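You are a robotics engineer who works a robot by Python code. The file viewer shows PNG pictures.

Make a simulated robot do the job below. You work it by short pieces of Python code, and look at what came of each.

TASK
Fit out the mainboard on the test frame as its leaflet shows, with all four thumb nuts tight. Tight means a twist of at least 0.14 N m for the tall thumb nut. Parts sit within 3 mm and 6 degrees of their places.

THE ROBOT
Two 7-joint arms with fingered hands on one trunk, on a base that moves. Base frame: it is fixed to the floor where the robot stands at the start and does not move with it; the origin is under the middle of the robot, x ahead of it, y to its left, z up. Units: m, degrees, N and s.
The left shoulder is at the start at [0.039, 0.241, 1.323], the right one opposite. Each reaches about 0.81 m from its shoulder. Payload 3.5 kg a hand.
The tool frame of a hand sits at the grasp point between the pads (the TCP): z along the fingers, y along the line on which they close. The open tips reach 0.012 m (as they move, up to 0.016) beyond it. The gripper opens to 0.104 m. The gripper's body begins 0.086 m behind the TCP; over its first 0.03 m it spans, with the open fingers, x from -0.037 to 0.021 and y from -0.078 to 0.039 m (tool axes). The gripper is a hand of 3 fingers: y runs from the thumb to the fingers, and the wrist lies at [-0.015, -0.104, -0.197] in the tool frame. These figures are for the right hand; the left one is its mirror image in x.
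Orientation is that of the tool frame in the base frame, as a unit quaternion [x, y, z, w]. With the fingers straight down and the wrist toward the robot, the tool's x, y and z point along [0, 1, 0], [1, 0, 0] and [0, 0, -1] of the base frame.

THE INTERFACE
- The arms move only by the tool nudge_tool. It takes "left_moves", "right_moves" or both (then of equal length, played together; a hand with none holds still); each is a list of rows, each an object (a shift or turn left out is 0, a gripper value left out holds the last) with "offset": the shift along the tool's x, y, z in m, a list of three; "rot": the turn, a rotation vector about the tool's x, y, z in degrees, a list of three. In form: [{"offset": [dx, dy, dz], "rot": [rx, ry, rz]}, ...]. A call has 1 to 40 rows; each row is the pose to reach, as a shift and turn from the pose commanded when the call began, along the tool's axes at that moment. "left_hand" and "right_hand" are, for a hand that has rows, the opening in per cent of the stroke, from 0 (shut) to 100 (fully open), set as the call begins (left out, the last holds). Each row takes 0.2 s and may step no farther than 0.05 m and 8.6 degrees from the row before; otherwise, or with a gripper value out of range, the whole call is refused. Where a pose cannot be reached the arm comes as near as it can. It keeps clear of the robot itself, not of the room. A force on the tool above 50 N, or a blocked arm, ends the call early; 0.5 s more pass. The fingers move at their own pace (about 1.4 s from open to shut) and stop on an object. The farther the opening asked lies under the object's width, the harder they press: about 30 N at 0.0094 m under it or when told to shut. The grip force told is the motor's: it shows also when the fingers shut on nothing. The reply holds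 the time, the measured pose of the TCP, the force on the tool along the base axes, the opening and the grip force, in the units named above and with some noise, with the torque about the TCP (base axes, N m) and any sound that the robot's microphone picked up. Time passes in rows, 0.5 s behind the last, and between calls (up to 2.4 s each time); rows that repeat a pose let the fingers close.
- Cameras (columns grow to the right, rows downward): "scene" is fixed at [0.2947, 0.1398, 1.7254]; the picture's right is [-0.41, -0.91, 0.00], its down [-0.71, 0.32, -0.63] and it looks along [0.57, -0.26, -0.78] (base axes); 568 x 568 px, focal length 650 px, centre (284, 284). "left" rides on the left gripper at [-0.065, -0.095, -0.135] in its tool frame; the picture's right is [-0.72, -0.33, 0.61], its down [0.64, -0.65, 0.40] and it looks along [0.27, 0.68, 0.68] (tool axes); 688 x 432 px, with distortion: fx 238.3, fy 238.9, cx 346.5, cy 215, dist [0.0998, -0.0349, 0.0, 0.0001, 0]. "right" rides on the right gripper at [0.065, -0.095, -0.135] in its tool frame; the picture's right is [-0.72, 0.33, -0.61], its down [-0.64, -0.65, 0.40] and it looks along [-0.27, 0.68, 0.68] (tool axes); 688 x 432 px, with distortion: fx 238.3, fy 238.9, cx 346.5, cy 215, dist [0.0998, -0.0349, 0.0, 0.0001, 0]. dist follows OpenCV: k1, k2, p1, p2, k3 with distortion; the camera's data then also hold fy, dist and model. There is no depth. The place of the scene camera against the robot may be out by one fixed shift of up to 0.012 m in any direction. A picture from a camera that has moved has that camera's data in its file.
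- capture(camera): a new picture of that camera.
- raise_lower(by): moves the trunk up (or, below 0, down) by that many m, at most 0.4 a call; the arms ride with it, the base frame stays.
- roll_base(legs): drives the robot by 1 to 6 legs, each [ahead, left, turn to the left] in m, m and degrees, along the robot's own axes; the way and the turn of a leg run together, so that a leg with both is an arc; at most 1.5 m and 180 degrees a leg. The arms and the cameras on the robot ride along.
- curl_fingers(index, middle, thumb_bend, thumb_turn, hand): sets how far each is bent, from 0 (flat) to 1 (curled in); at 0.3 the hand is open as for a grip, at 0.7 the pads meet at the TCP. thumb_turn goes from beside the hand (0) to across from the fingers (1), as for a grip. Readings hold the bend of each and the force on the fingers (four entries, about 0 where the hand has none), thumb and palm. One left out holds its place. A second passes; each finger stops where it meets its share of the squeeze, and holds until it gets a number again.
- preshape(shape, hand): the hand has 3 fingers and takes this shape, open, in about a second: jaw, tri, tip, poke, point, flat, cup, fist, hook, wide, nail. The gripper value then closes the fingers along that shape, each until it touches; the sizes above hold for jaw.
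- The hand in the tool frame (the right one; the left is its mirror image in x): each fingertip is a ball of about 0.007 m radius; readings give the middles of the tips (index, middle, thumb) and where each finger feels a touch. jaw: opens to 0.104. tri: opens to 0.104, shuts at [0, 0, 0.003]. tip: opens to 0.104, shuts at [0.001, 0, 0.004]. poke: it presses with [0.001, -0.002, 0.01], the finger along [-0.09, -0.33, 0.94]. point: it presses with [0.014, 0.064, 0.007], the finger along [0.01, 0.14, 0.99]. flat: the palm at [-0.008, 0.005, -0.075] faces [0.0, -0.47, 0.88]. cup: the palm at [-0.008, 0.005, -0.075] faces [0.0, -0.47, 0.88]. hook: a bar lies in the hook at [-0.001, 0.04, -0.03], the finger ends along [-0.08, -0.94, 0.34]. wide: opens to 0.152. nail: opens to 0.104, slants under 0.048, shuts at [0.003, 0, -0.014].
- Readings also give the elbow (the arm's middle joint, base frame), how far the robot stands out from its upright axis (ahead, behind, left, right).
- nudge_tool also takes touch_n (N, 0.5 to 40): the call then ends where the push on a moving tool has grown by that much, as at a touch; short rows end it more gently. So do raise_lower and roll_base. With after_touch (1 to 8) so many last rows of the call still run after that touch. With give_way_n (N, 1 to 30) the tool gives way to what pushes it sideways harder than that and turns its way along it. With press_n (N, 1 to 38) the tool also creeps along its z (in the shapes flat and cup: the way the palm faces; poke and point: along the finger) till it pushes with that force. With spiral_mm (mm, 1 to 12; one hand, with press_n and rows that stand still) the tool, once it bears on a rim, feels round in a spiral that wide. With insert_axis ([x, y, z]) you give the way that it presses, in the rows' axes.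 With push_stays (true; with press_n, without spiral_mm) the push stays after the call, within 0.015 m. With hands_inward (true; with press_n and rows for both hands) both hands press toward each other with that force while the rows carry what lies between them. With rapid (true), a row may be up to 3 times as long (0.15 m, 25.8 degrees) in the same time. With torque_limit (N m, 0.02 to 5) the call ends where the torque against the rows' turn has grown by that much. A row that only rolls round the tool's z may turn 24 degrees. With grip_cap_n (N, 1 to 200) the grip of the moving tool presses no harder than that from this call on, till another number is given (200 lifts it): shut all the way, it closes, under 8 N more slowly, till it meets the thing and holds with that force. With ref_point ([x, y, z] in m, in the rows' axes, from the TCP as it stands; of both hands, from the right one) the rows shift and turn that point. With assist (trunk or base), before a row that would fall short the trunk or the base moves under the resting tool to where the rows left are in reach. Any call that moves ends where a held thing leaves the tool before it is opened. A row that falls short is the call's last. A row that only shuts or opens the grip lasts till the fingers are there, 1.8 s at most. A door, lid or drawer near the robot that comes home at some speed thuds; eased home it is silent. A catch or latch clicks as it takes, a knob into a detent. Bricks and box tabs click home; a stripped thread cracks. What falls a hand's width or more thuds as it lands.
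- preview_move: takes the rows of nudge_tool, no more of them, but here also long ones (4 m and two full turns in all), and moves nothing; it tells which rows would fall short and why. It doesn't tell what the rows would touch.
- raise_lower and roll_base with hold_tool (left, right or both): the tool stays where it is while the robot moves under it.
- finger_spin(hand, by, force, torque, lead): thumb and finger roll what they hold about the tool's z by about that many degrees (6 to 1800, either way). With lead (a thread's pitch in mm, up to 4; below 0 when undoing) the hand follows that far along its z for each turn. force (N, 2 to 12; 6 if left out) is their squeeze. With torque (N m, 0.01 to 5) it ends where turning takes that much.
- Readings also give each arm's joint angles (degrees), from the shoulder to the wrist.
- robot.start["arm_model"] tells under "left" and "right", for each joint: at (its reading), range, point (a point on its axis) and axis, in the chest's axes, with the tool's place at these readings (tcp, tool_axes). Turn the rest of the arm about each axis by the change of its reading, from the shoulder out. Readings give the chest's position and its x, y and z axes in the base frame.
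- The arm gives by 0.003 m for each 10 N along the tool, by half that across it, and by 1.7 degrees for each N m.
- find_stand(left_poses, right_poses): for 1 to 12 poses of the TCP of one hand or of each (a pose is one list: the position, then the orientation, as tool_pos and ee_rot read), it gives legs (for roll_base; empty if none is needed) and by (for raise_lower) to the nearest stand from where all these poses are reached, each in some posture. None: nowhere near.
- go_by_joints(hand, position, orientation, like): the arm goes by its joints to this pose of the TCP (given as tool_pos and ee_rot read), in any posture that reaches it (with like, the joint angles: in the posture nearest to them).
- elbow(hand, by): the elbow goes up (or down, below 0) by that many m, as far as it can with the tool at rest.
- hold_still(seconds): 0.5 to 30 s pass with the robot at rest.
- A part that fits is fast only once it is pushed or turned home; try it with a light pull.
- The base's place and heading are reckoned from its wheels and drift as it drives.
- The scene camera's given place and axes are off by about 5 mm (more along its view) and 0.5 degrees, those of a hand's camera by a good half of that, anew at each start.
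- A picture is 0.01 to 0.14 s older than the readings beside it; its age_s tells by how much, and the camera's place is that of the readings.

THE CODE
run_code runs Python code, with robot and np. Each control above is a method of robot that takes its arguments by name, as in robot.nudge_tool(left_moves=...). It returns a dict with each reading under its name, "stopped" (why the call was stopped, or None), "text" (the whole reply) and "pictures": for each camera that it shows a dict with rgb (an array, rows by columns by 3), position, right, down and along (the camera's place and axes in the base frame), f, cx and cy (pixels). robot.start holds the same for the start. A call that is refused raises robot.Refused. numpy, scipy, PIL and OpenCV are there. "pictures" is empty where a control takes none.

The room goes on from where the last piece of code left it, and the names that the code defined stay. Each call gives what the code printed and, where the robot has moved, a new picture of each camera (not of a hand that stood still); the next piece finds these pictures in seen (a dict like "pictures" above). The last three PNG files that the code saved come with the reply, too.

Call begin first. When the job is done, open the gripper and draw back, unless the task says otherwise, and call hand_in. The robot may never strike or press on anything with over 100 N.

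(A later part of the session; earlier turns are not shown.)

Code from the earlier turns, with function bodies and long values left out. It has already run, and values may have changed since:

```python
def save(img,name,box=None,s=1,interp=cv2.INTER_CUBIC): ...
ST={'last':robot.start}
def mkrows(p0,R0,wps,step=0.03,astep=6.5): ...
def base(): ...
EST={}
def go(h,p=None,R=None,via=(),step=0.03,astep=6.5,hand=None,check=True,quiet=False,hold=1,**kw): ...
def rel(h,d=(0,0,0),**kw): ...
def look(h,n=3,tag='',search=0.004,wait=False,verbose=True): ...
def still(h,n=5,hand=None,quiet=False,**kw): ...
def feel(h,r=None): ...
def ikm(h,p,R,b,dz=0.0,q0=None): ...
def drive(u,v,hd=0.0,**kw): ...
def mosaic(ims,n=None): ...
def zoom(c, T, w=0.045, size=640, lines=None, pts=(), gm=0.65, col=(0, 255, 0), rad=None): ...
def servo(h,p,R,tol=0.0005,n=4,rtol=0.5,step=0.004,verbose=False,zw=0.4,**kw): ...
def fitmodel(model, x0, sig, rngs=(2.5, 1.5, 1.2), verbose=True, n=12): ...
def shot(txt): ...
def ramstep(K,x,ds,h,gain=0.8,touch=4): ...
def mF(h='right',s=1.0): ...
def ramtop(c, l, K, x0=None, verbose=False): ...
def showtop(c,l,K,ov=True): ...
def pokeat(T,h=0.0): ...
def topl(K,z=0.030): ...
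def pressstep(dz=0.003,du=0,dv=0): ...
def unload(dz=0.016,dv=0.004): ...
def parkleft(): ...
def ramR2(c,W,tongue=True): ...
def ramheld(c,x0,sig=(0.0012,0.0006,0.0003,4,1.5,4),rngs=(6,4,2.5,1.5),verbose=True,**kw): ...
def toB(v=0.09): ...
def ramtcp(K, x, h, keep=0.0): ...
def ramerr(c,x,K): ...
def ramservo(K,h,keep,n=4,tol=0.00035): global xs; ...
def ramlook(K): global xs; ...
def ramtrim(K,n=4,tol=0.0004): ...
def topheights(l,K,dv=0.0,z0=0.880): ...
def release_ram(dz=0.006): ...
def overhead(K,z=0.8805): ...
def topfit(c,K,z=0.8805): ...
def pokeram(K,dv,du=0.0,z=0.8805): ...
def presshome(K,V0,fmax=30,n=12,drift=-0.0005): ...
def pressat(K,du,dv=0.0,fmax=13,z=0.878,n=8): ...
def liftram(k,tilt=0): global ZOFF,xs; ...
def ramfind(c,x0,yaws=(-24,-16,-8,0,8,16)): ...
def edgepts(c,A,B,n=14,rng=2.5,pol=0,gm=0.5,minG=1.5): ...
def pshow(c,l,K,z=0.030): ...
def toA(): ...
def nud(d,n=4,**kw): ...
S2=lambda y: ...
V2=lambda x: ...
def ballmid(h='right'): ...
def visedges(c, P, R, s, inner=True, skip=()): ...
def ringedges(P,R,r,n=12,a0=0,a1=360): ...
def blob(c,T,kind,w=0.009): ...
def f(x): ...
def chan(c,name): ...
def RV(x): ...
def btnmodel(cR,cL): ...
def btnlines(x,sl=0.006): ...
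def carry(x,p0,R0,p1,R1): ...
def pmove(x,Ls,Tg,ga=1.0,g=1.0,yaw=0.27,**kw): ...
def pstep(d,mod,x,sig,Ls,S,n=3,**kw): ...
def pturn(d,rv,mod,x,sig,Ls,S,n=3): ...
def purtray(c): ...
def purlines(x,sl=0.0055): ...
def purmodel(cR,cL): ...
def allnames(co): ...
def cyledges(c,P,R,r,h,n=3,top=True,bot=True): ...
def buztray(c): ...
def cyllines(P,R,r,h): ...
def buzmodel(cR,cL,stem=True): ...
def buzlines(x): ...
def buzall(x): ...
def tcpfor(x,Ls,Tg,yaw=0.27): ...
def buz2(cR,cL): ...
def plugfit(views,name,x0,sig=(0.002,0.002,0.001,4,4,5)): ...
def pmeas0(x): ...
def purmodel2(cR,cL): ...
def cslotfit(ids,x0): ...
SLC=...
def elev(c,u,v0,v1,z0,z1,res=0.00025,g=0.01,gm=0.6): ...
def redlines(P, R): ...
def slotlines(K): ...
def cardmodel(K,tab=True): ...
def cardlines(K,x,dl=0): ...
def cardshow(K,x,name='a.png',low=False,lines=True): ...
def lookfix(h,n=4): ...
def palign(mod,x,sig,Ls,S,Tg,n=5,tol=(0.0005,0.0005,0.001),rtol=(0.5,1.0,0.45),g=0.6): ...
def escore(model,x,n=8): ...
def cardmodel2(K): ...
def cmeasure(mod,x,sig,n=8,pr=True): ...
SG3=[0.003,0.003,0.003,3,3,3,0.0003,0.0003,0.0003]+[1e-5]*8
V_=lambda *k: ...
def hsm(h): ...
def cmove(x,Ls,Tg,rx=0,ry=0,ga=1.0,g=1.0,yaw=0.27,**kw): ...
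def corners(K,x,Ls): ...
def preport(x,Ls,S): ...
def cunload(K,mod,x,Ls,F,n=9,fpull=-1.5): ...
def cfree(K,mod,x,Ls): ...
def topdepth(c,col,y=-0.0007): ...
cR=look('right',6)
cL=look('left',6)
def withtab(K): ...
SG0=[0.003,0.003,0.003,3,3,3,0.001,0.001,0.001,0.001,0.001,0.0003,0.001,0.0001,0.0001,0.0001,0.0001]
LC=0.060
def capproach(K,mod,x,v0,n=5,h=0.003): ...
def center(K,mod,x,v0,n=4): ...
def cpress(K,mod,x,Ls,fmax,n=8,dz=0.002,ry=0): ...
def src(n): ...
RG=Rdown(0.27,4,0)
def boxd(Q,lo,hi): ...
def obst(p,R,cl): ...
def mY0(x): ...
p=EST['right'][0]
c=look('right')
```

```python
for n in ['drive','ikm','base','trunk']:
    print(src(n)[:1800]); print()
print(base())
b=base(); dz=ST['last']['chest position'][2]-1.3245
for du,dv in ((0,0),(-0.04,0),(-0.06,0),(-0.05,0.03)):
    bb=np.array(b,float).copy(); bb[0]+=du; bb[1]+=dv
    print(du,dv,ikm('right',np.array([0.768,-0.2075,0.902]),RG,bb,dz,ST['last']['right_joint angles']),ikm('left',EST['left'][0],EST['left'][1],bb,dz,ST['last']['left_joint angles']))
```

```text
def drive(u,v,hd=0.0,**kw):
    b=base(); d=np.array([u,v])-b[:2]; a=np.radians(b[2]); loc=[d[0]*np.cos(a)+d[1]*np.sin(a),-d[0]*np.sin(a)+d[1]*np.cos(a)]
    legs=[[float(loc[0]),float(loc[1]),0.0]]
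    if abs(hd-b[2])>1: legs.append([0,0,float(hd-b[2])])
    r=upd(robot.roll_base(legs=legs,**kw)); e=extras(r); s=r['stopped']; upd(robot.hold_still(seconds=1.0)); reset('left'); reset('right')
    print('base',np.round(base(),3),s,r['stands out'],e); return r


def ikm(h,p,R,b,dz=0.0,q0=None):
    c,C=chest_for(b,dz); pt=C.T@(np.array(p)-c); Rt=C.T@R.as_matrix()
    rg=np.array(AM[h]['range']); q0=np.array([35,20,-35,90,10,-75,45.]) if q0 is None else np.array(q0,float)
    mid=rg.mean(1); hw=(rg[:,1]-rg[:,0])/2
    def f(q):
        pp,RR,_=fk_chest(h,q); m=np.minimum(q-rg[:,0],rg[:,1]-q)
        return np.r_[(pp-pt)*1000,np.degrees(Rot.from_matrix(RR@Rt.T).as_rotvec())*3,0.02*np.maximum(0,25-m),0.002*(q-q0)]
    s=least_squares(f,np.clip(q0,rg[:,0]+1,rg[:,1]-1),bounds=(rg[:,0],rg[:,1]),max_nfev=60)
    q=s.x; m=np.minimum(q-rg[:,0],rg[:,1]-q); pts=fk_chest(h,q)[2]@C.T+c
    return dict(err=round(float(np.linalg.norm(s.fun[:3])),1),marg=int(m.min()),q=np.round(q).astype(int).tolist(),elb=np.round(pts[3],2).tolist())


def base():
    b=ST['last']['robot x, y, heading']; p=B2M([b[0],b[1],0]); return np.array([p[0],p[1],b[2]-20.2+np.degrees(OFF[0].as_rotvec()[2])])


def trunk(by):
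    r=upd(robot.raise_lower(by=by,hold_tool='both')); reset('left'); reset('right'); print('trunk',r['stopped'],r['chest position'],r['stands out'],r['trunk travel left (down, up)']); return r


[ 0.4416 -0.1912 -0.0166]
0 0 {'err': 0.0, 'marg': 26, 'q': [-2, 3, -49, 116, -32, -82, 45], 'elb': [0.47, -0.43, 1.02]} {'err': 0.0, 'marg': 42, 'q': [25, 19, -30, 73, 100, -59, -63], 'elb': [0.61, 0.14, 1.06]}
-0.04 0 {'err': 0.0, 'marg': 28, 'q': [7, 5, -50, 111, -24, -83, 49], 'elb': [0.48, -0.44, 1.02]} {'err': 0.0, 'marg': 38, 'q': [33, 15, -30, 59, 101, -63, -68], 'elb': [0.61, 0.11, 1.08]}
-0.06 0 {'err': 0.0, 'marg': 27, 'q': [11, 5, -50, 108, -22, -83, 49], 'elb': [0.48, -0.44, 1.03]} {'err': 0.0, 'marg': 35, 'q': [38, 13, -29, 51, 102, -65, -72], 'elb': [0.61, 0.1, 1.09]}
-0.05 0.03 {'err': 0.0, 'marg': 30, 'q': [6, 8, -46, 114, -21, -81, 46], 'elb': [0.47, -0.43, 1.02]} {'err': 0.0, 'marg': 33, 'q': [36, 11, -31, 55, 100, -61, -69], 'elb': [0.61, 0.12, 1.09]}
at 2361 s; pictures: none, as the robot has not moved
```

```python
pLY,RLY=EST['left'][0].copy(),EST['left'][1]
r=rel('left',(0,0,0.045),step=0.012)
r=drive(0.397,-0.191,0.0,hold_tool='both'); feel('right')
c=look('right',4,search=0.012); c=look('right',4); cl_=look('left',4,search=0.012)
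print(np.round(EST['left'][0],4),np.round(EST['right'][0],4))
save(zoom(c,EST['right'][0]+[0,0,-0.03],w=0.07,size=700),'a.png')
p0,R0,_=EST['right']; rows=mkrows(p0,R0,[((0.76,-0.25,0.965),RG),((0.765,-0.2075,0.945),RG),((0.768,-0.2075,0.895),RG),((0.76,-0.20,0.895),RG)],0.02,6)
print(robot.preview_move(right_moves=rows)['text'])
```

```text
l p=[ 880.9 -152.7  970.7] psi=-59.2 z=[-0.125 -0.627] F=[-0.5  0.5 -1.2] T=[-0.01 -0.06 -0.02] op=6.8 gf=0.0 elb=[0.61 0.16 1.07] q=[25, 22, -30, 83, 97, -58, -52] {'right_touch': [[0.0064, 0.0016, 0.0035], [-0.0101, 0.0007, 0.0042], [0.0005, -0.0005, 0.0035]]}
base [ 0.399 -0.188 -0.017] None [0.533, 0.24, 0.391, 0.518] {'right_touch': [[0.0071, 0.0021, 0.003], [-0.0093, -0.0006, 0.0033], [0.0, -0.0005, 0.0031]]}
  tips [[6.1, 6.5, 3.5], [-9.9, 4.9, 4.2], [1.0, -5.2, 3.9]] ff [13.1, 7.0, 0.1, 0.0, 20.0, 0.1]
locate 974 r [40, 58] inl 95 med 0.12 dTCP mm [-1.04  0.97 -0.32] drot [ 0.03  0.   -0.07]
  vis p [ 760.43 -450.99  964.65] est err [-0.65  1.88 -0.19] psi 0.18 [ 0.0759 -0.0012]
locate 975 r [40, 59] inl 95 med 0.12 dTCP mm [-1.03  0.95 -0.33] drot [ 0.04  0.   -0.07]
  vis p [ 760.44 -451.01  964.64] est err [-0.01  0.02  0.01] psi 0.18 [ 0.0759 -0.001 ]
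locate 976 l [26, 6] inl 30 med 0.21 dTCP mm [ 0.27  0.18 -0.52] drot [ 0.1   0.05 -0.15]
  vis p [ 881.49 -154.25  967.88] est err [-0.3   0.89  3.09] psi -59.40 [-0.1308 -0.6233]
[ 0.8815 -0.1542  0.9679] [ 0.7604 -0.451   0.9646]
every row is in reach
right fingertips at the last pose, as now bent (base frame): [[0.783, 0.072, 0.892], [0.787, 0.056, 0.891], [0.774, 0.063, 0.891]]
at 2365 s; pictures: scene, left, a.png
```

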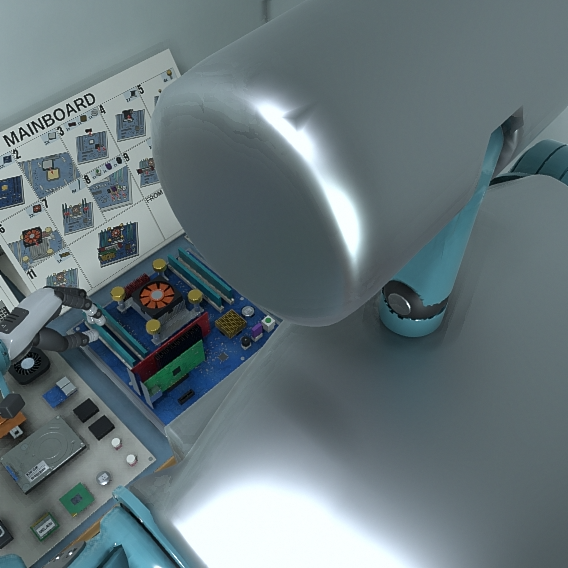

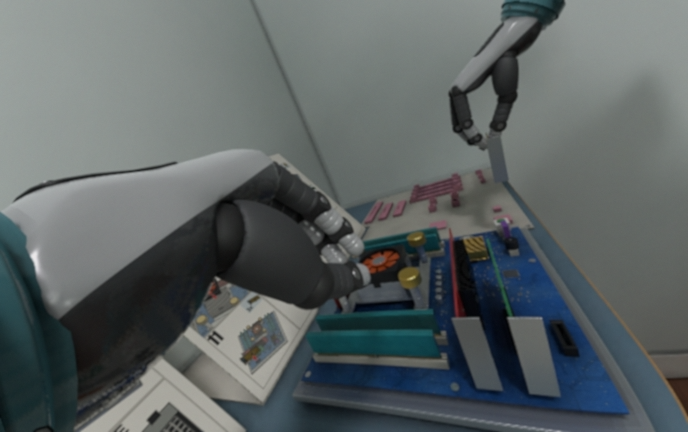

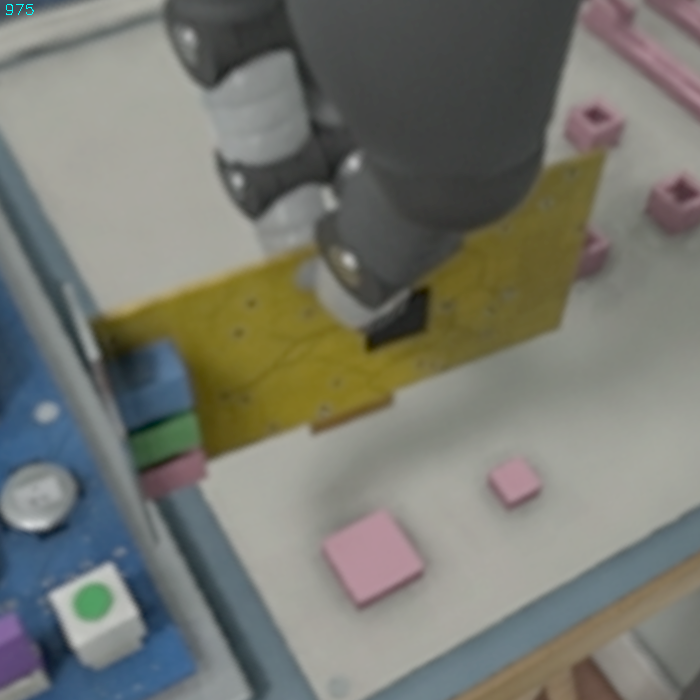

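```python
cY4=c; pY4=EST['right'][0].copy()
save(elev(cY4,pY4[0]-0.0008,pY4[1]-0.065,pY4[1]+0.065,pY4[2]-0.07,pY4[2]+0.015,res=0.00012,g=0.005),'c.png')
r=go('left',pLY,RLY,step=0.008,touch_n=5); cl_=look('left',5); cl_=look('left',5)
r=go('right',(0.765,-0.2075,0.935),RG,via=[((0.76,-0.25,0.965),RG),((0.765,-0.2075,0.955),RG)],step=0.015); feel('right')
cR=look('right',4); topdepth(cR,'yellow'); cL=lookfix('left',4)
p=EST['right'][0]; print(p)
save(mosaic([zoom(cR,p+[0,0,-0.035],w=0.075,size=830),zoom(cL,p+[0,0.03,-0.04],w=0.06,size=830)],2),'a.png')
```

```text
l p=[ 879.9 -152.7  924.2] psi=-59.2 z=[-0.127 -0.628] F=[0.1 0.2 0.6] T=[-0.01  0.03  0.01] op=6.8 gf=0.1 elb=[0.61 0.11 1.08] q=[33, 14, -28, 58, 100, -63, -68] {'right_touch': [[0.0071, 0.0014, 0.0028], [-0.0104, 0.0001, 0.0032], [0.0009, 0.0005, 0.0026]]}
locate 977 l [9, 2] inl 11 med 0.15 dTCP mm [ 0.34 -0.1  -1.42] drot [-0.06  0.02 -0.02]
  vis p [ 881.14 -153.93  922.51] est err [0.03 0.08 0.01] psi -59.39 [-0.13   -0.6253]
locate 978 l [9, 2] inl 11 med 0.15 dTCP mm [ 0.33 -0.1  -1.43] drot [-0.06  0.02 -0.02]
  vis p [ 881.14 -153.93  922.5 ] est err [0.01 0.   0.01] psi -59.39 [-0.1299 -0.6254]
r p=[ 763.8 -206.9  934.1] psi=0.4 z=[0.069 0.003] F=[ 0.4 -0.  -0.7] T=[-0.   -0.01  0.03] op=0.0 gf=20.4 elb=[ 0.49 -0.43  1.03] q=[10, 5, -51, 116, -22, -89, 47] {'right_touch': [[0.0061, 0.002, 0.0033], [-0.0103, 0.0012, 0.0037], [-0.0003, 0.0005, 0.0027]]}
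  tips [[6.1, 6.5, 3.5], [-9.9, 4.9, 4.2], [-0.4, -4.9, 3.2]] ff [12.3, 7.2, 0.1, 0.0, 19.6, 0.0]
locate 979 r [5, 42] inl 46 med 0.11 dTCP mm [ 0.63  0.28 -0.82] drot [ 0.   -0.15 -0.09]
  vis p [ 765.45 -207.55  933.77] est err [-1.07  0.33  0.74] psi 0.13 [0.0725 0.0034]
edges (n,med,mad): [(12, -0.06, 0.11), (11, 0.03, 0.05)]
top edge at tool z -4.4 mm, slope 0.059
[ 0.7655 -0.2076  0.9338]
at 2371 s; pictures: scene, right, left, c.png, a.png
```

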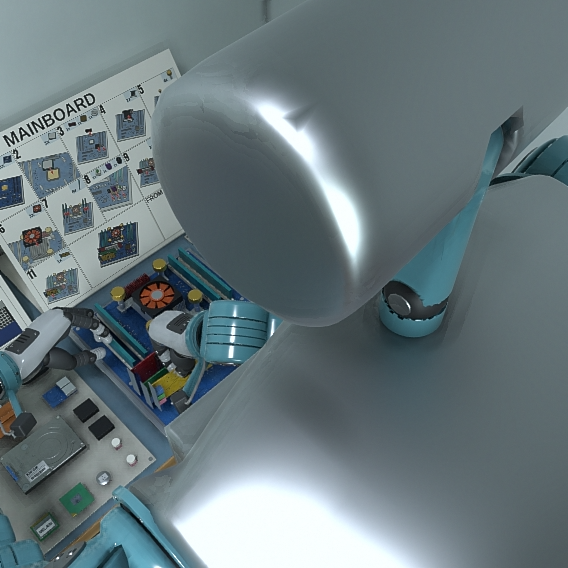

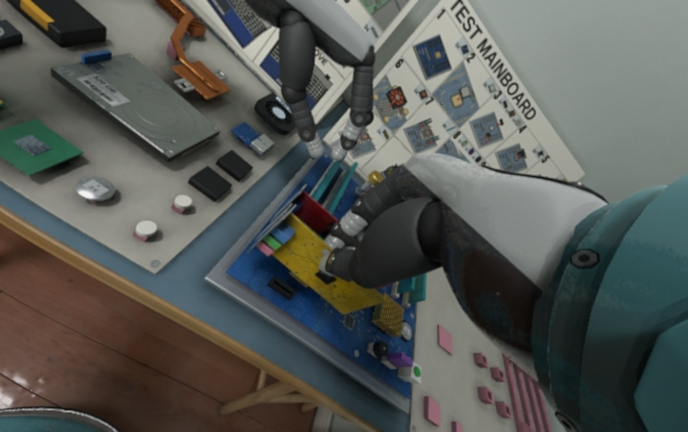

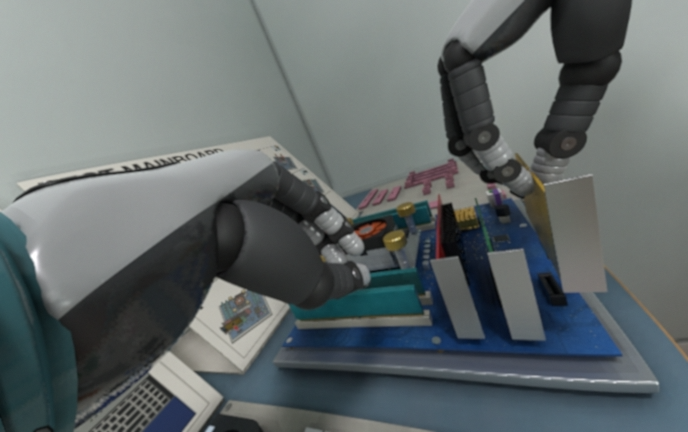

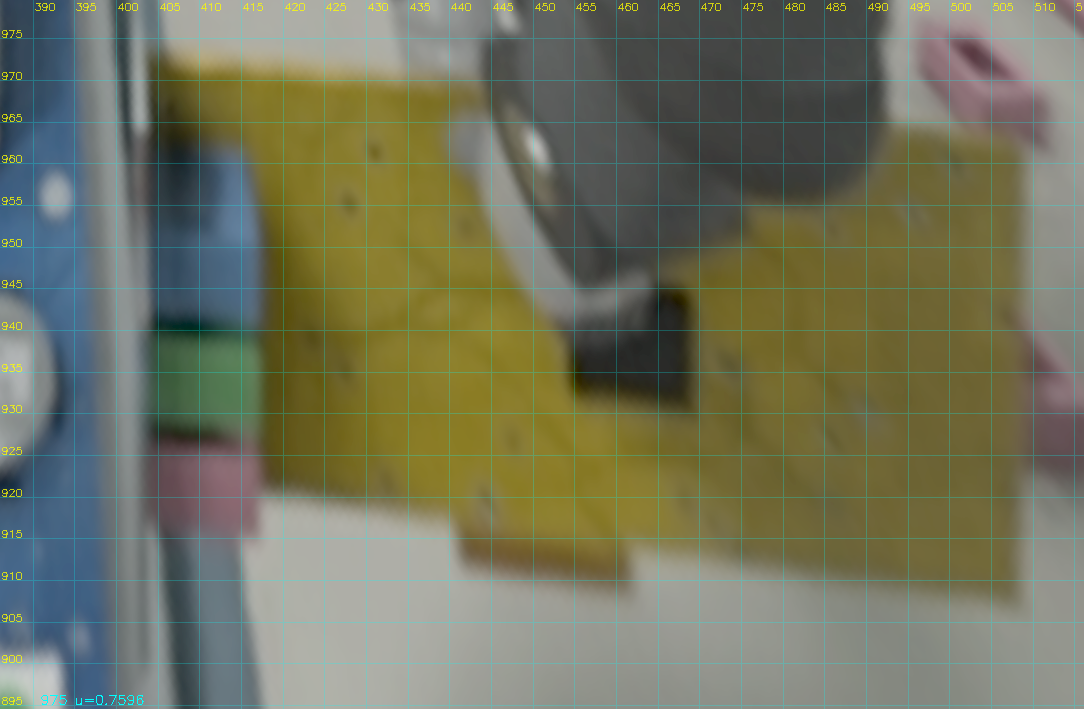

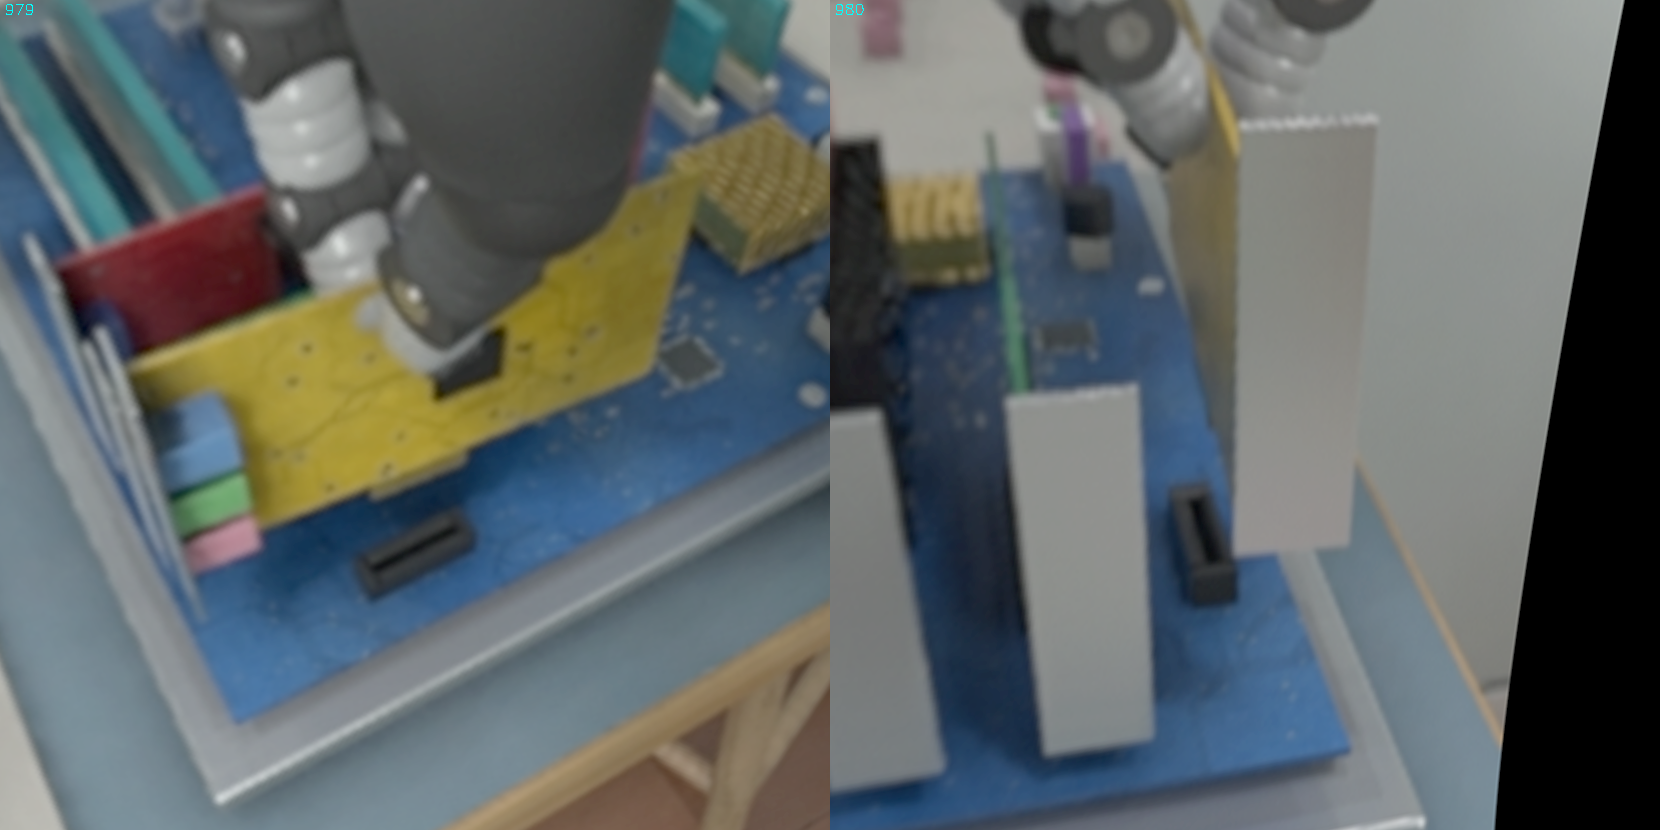

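```python
ST['K']='yel'; ST['gv']=0.002; ST['slotsL']=['yel']; ST['extraR']=[]
ST['edgR']={'top':[(0.002,0.011)],'end':[(0.015,0.03),(0.03,0.05)],'bot':[(0.03,0.014),(-0.014,-0.032),(-0.032,-0.049)],'tab':[(0.009,0.0),(0.0,-0.009)]}
ST['cRL']=(cR,cL); m=withtab('yel')(cR,cL)
best=None
for yaw in (-2,-5):
  for ry in (-3,0,3):
    x0=np.r_[0.7655,-0.2085,0.9375,0,ry,yaw,0,0.0008,0,0.0485,-0.0515,0.054,0.006,0.0023,-0.0137,0.0077,-0.0537]
    z=fitmodel(m,x0,SG3,n=8,verbose=False,rngs=(7,4,2,1.2)); sc=escore(m,z); print(yaw,ry,round(sc,2),np.round(z[:9],4))
    if best is None or sc>best[0]: best=(sc,z)
xy=fitmodel(m,best[1],SG0,n=10,rngs=(2.5,1.5,1.2)); print(np.round(xy,4),escore(m,xy)); preport(xy,LC,SLC['yel'])
cardshow('yel',xy,'a.png')
T=xy[:3]+RV(xy).apply([0,0,-0.057])
save(mosaic([zoom(cR,T+[0,0,-0.008],w=0.025,size=830,lines=cardlines('yel',xy)),zoom(cL,T+[0,0,-0.008],w=0.03,size=830,lines=cardlines('yel',xy,xy[6:9]))],2),'b.png')
```

```text
-2 -3 0.76 [ 0.7645 -0.2083  0.9377  0.0884 -0.7117 -3.9262  0.0004  0.0009 -0.0003]
-2 0 0.78 [ 0.7645 -0.2083  0.9377  0.0744 -0.6817 -3.9251  0.0004  0.0009 -0.0003]
-2 3 0.78 [ 0.7645 -0.2083  0.9377  0.0815 -0.6855 -3.9251  0.0004  0.0009 -0.0003]
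-5 -3 0.78 [ 0.7645 -0.2083  0.9377  0.0836 -0.7003 -3.9186  0.0004  0.0009 -0.0003]
-5 0 0.77 [ 0.7645 -0.2083  0.9378  0.0775 -0.6798 -3.9345  0.0004  0.0009 -0.0004]
-5 3 0.78 [ 0.7645 -0.2083  0.9377  0.0764 -0.6893 -3.9267  0.0004  0.0009 -0.0003]
edges (n,med,mad): [(10, -0.05, 0.13), (10, -0.04, 0.0), (6, 0.07, 0.25), (10, -0.07, 0.19), (10, 0.06, 0.13), (10, 0.25, 0.06), (10, 0.13, 0.06), (10, -0.05, 0.06), (10, 0.14, 0.19), (9, -0.17, 0.13), (10, -0.2, 0.13), (7, -0.23, 0.0), (10, 0.15, 0.12), (9, 0.05, 0.13), (10, -0.19, 0.06), (10, 0.12, 0.18), 0, (4, -0.04, 0.0), (10, -0.04, 0.19), (10, -0.06, 0.13), 0, (9, 0.28, 0.25), (10, -0.09, 0.12), (10, 0.06, 0.0), (10, 0.17, 0.0)]
[ 0.7647 -0.208   0.9379 -0.2135 -0.5071 -3.8784  0.0005  0.001  -0.0001  0.0485 -0.0518  0.0547  0.0048  0.0022 -0.0137  0.0078 -0.0537] 0.825
rot [-0.2 -0.5 -3.9] end [-1.4  0.7 27.7] L/R [[-0.7, 0.7, 27.6], [-2.2, 0.8, 27.7]] tcp [ 765.5 -207.6  933.8]
at 2371 s; pictures: a.png, b.png
```

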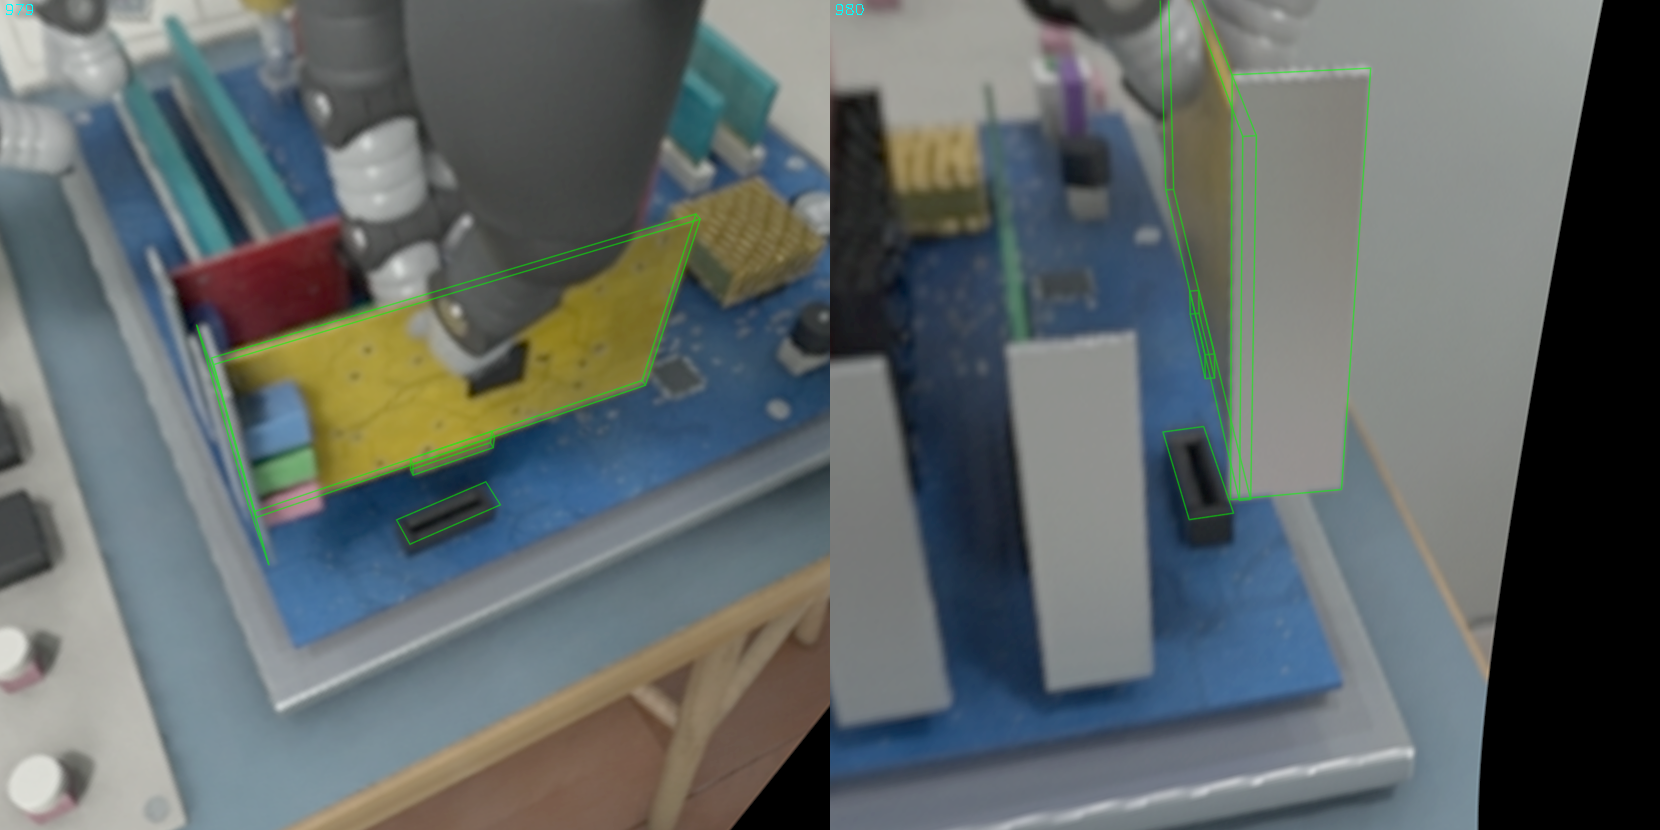

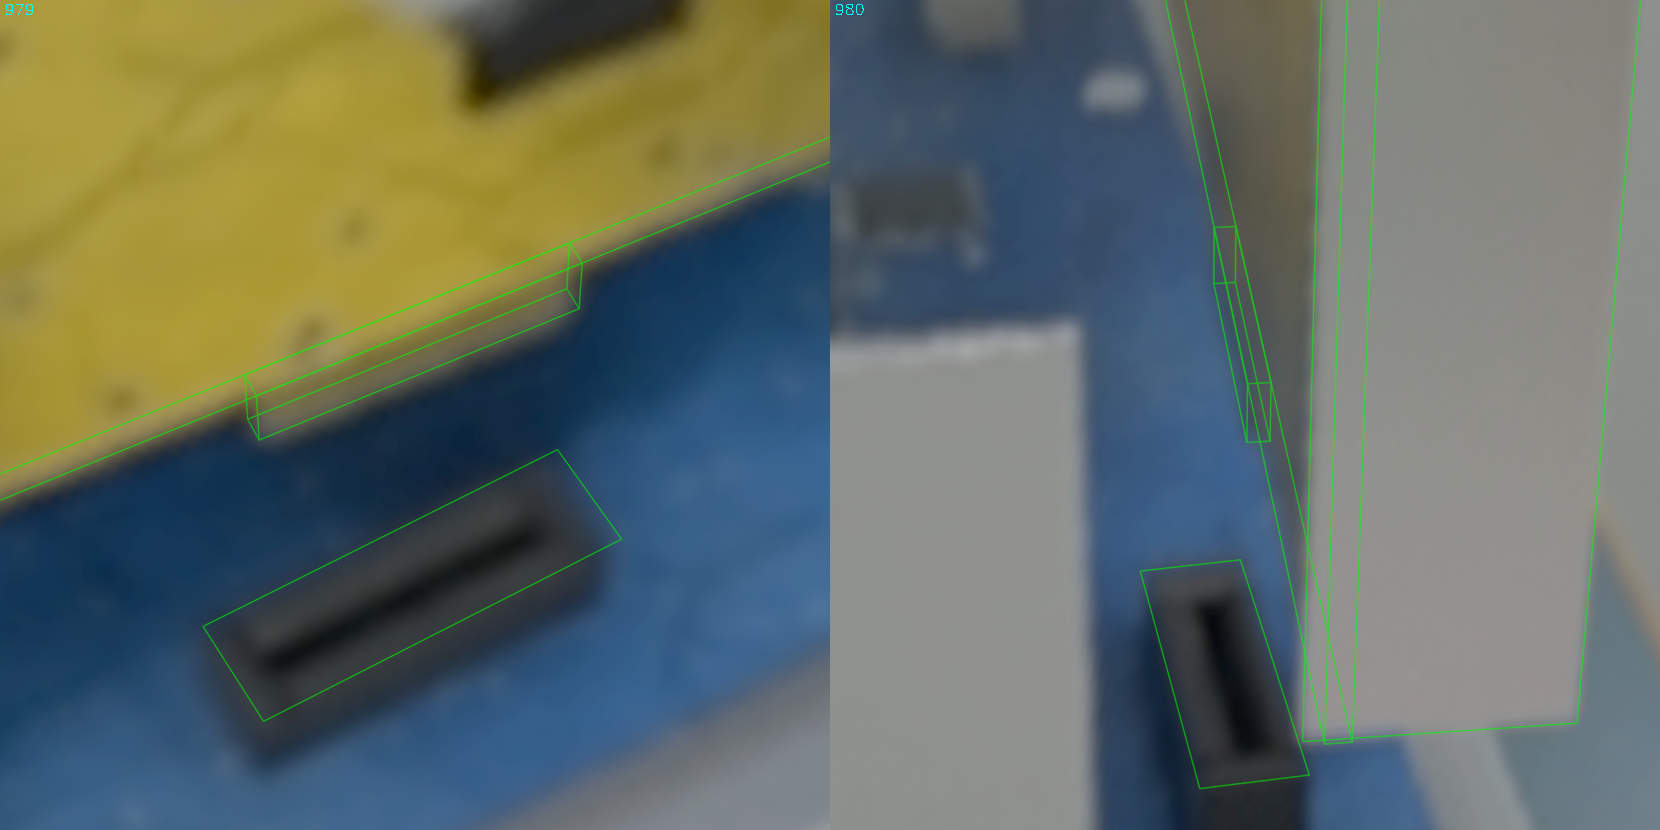

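```python
xy[11]=0.054; xy[12]=0.006
sg=list(SG0); sg[11]=1e-5; sg[12]=1e-5
xy=fitmodel(m,xy,sg,n=10,rngs=(2,1.5,1.2),verbose=False); print(np.round(xy,4),escore(m,xy))
mY=cardmodel2('yel'); ST['pp']=(EST['right'][0].copy(),EST['right'][1]); ST['nom']=(xy.copy(),EST['right'][0].copy(),EST['right'][1])
print(escore(mY(cR,cL),xy)); ST['q']=0.8
xy=capproach('yel',mY,xy,0.0007,n=6)
cardshow('yel',xy,low=True,lines=False); cardshow('yel',xy,'b.png',low=False,lines=True)
```

```text
[ 0.7646 -0.2082  0.9378 -0.0372 -0.6079 -4.0075  0.0004  0.0009 -0.0002  0.0487 -0.0516  0.054   0.006   0.0021 -0.0137  0.0078 -0.0537] 0.775
0.75
[q 0.76/0] rot [-0.4  0.2  0.3] end [-0.3  0.9  7.9] L/R [[-0.3, 0.9, 7.8], [-0.3, 0.9, 8.0]] tcp [ 767.2 -207.1  914. ]
[q 0.75/0] rot [-0.5  0.2  0.2] end [-0.4 -0.1  3.2] L/R [[-0.4, -0.1, 3.1], [-0.4, -0.1, 3.3]] tcp [ 767.5 -208.6  908.5]
[q 0.76/0] rot [0.1 0.2 0.2] end [-0.7  1.8  3.5] L/R [[-0.7, 1.8, 3.6], [-0.7, 1.8, 3.5]] tcp [ 767.3 -207.5  908.6]
[q 0.78/0] rot [0.2 0.8 0.3] end [-1.6  1.4  3.1] L/R [[-1.6, 1.4, 3.1], [-1.6, 1.4, 3.0]] tcp [ 767.4 -208.5  907.6]
[q 0.75/0] rot [-0.  -0.3  0.2] end [0.4 1.4 3.9] L/R [[0.4, 1.4, 3.9], [0.4, 1.4, 3.9]] tcp [ 768.5 -208.6  908.3]
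[q 0.73/0] rot [-0.1 -0.3  0.1] end [0.4 1.4 4.2] L/R [[0.5, 1.4, 4.1], [0.4, 1.4, 4.2]] tcp [ 768.7 -208.7  908.6]
  tips [[6.1, 6.5, 3.5], [-9.9, 4.9, 4.2], [-0.4, -4.9, 3.2]] ff [12.9, 7.4, 0.0, 0.1, 20.3, 0.0]
at 2377 s; pictures: scene, right, a.png, b.png
```

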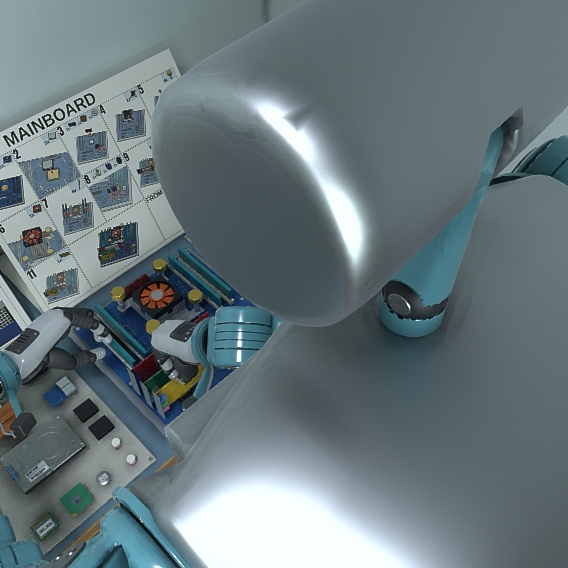

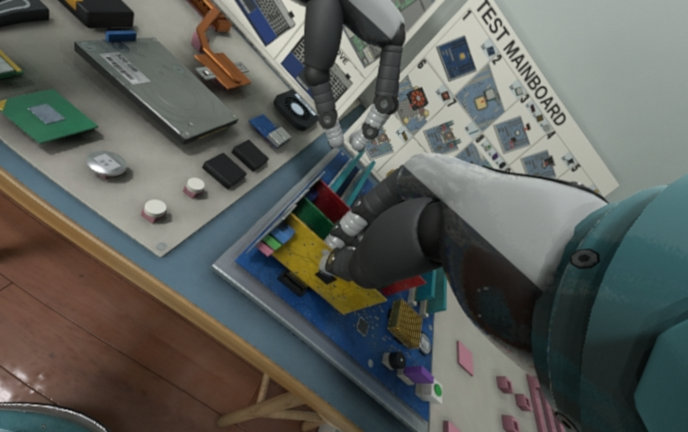

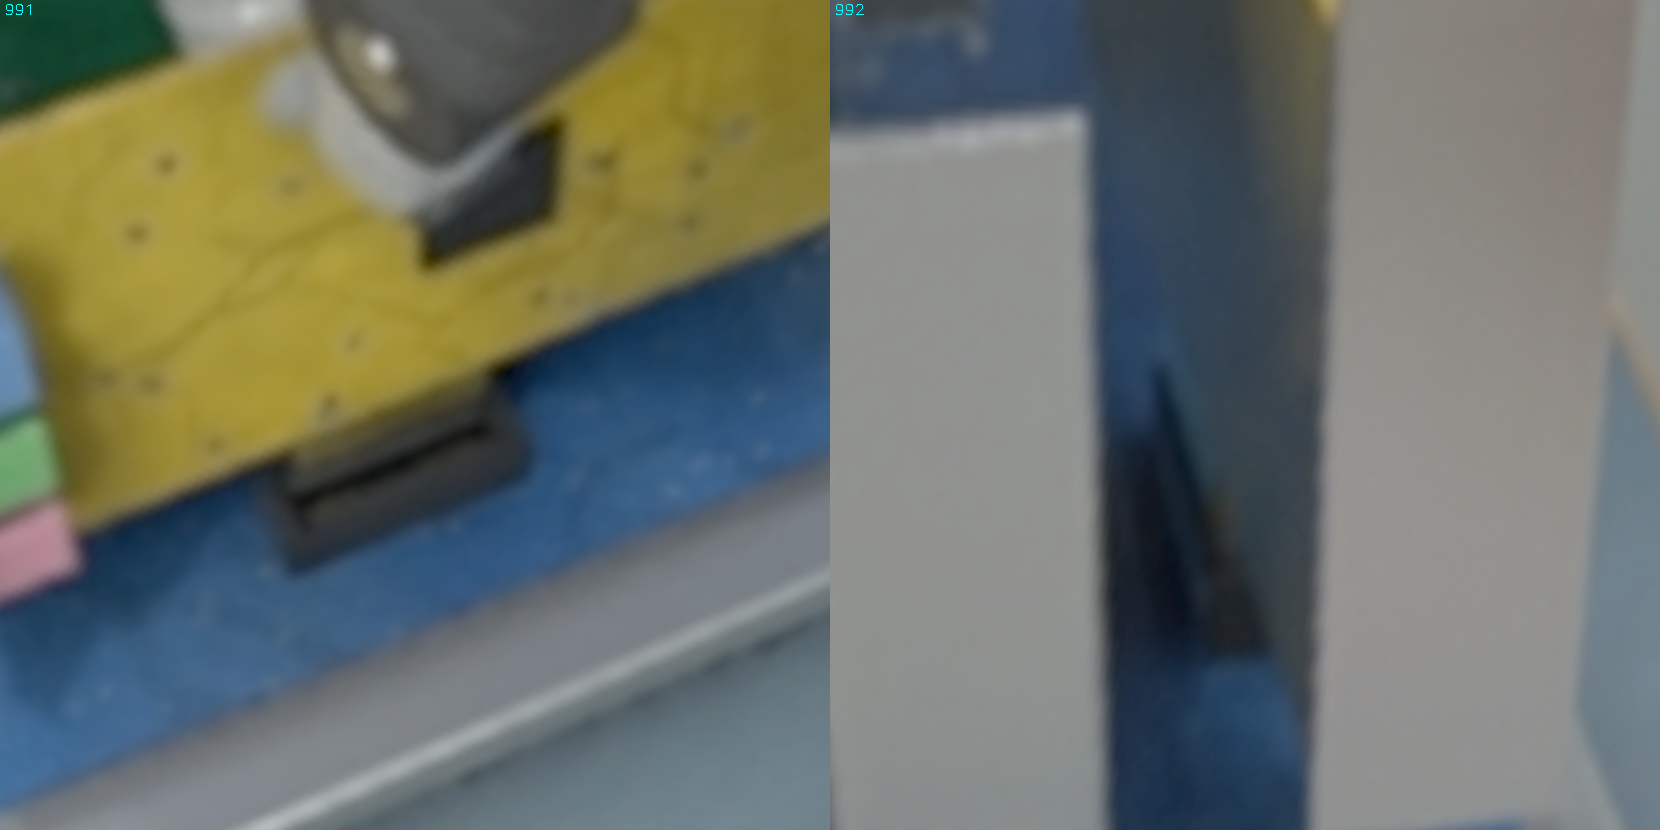

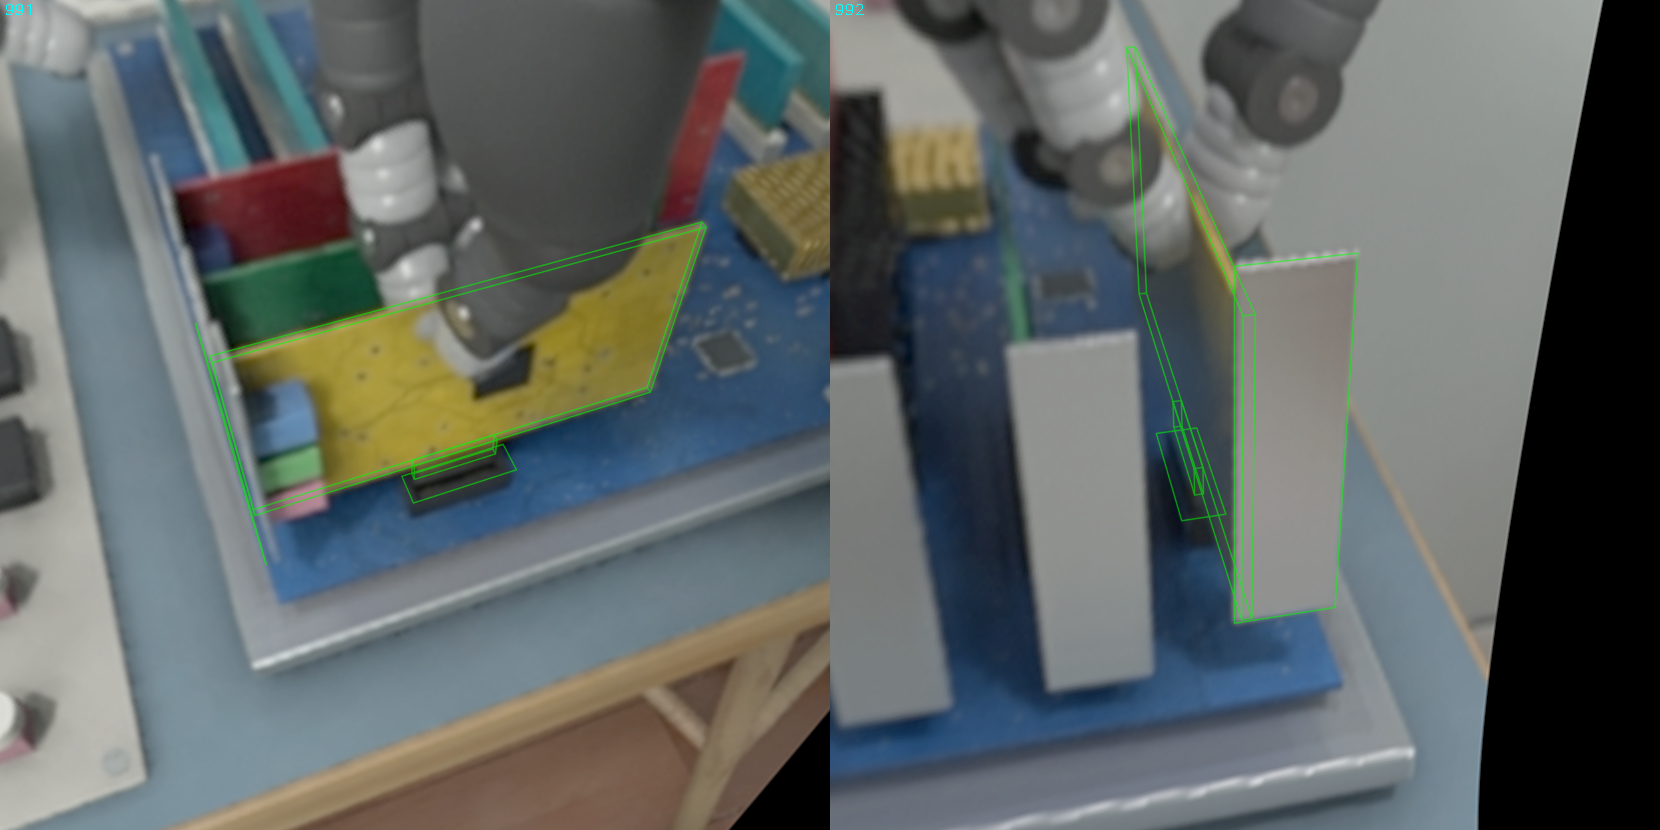

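```python
print(np.round(xy,4))
cR,cL=ST['cRL']
SG3=list(SG3); SG3_old=list(SG3); SG3[6:9]=[1e-5]*3
x0=xy.copy(); x0[6:9]=ST['nom'][0][6:9]
for nm,mk in (('tab',withtab('yel')),('notab',mY)):
    m=mk(cR,cL); z=fitmodel(m,x0,SG3,n=10,rngs=(3,2,1.2)); print(nm,np.round(z[:9],4),escore(m,z)); preport(z,LC,SLC['yel'])
xy=z
T=SLC['yel']+[0,0,0.004]
save(mosaic([zoom(cR,T,w=0.022,size=830,lines=cardlines('yel',xy)),zoom(cL,T,w=0.025,size=830,lines=cardlines('yel',xy,xy[6:9]),gm=0.5)],2),'b.png')
save(mosaic([zoom(cR,T,w=0.022,size=830,gm=0.5),zoom(cR,xy[:3]+[0,0.045,-0.025],w=0.035,size=830,lines=cardlines('yel',xy))],2),'a.png')
```

```text
[ 0.7668 -0.2075  0.9144 -0.1241 -0.2608  0.0968  0.0016 -0.0002 -0.0011  0.0487 -0.0516  0.054   0.006   0.0021 -0.0137  0.0078 -0.0537]
edges (n,med,mad): [(10, 0.02, 0.06), (10, -0.12, 0.12), (10, 0.09, 0.06), (10, 0.03, 0.11), (10, 0.12, 0.05), (10, 0.77, 0.13), (10, 0.35, 0.13), (10, 0.2, 0.0), 0, 0, (5, 0.03, 0.0), (10, -0.01, 0.07), (4, 0.07, 0.25), (4, -0.19, 0.14), (10, -0.27, 0.16), (8, 0.25, 0.12), (2, -0.15, 0.08), (9, 0.1, 0.19), (10, -0.3, 0.03), (10, 0.09, 0.14), 0, (5, -0.2, 0.12), (10, -0.26, 0.06), (7, 0.05, 0.25), (7, 0.37, 0.12)]
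tab [ 0.768  -0.209   0.9129  0.2929 -0.1817  0.2529  0.0004  0.0009 -0.0002] 0.67
rot [ 0.3 -0.2  0.3] end [1.6 0.3 2.7] L/R [[1.6, 0.3, 2.8], [1.6, 0.3, 2.6]] tcp [ 768.7 -208.7  908.6]
edges (n,med,mad): [(10, -0.02, 0.06), (10, -0.17, 0.06), (10, 0.0, 0.06), (10, 0.02, 0.11), (10, 0.23, 0.04), (10, 0.54, 0.13), (10, 0.21, 0.01), (10, 0.06, 0.07), (10, 0.0, 0.01), (3, 0.08, 0.24), (2, -0.29, 0.12), (10, -0.15, 0.16), (5, 0.34, 0.1), (2, -0.07, 0.08), (7, 0.14, 0.19), (10, -0.19, 0.03), (10, 0.13, 0.14), 0, (5, -0.2, 0.12), (10, -0.33, 0.0), (7, 0.05, 0.25)]
notab [ 0.7681 -0.2091  0.9129  0.27   -0.0038  0.3381  0.0004  0.0009 -0.0002] 0.7380952380952381
rot [ 0.3 -0.   0.3] end [1.5 0.2 2.7] L/R [[1.5, 0.2, 2.7], [1.5, 0.2, 2.6]] tcp [ 768.7 -208.7  908.6]
at 2377 s; pictures: b.png, a.png
```

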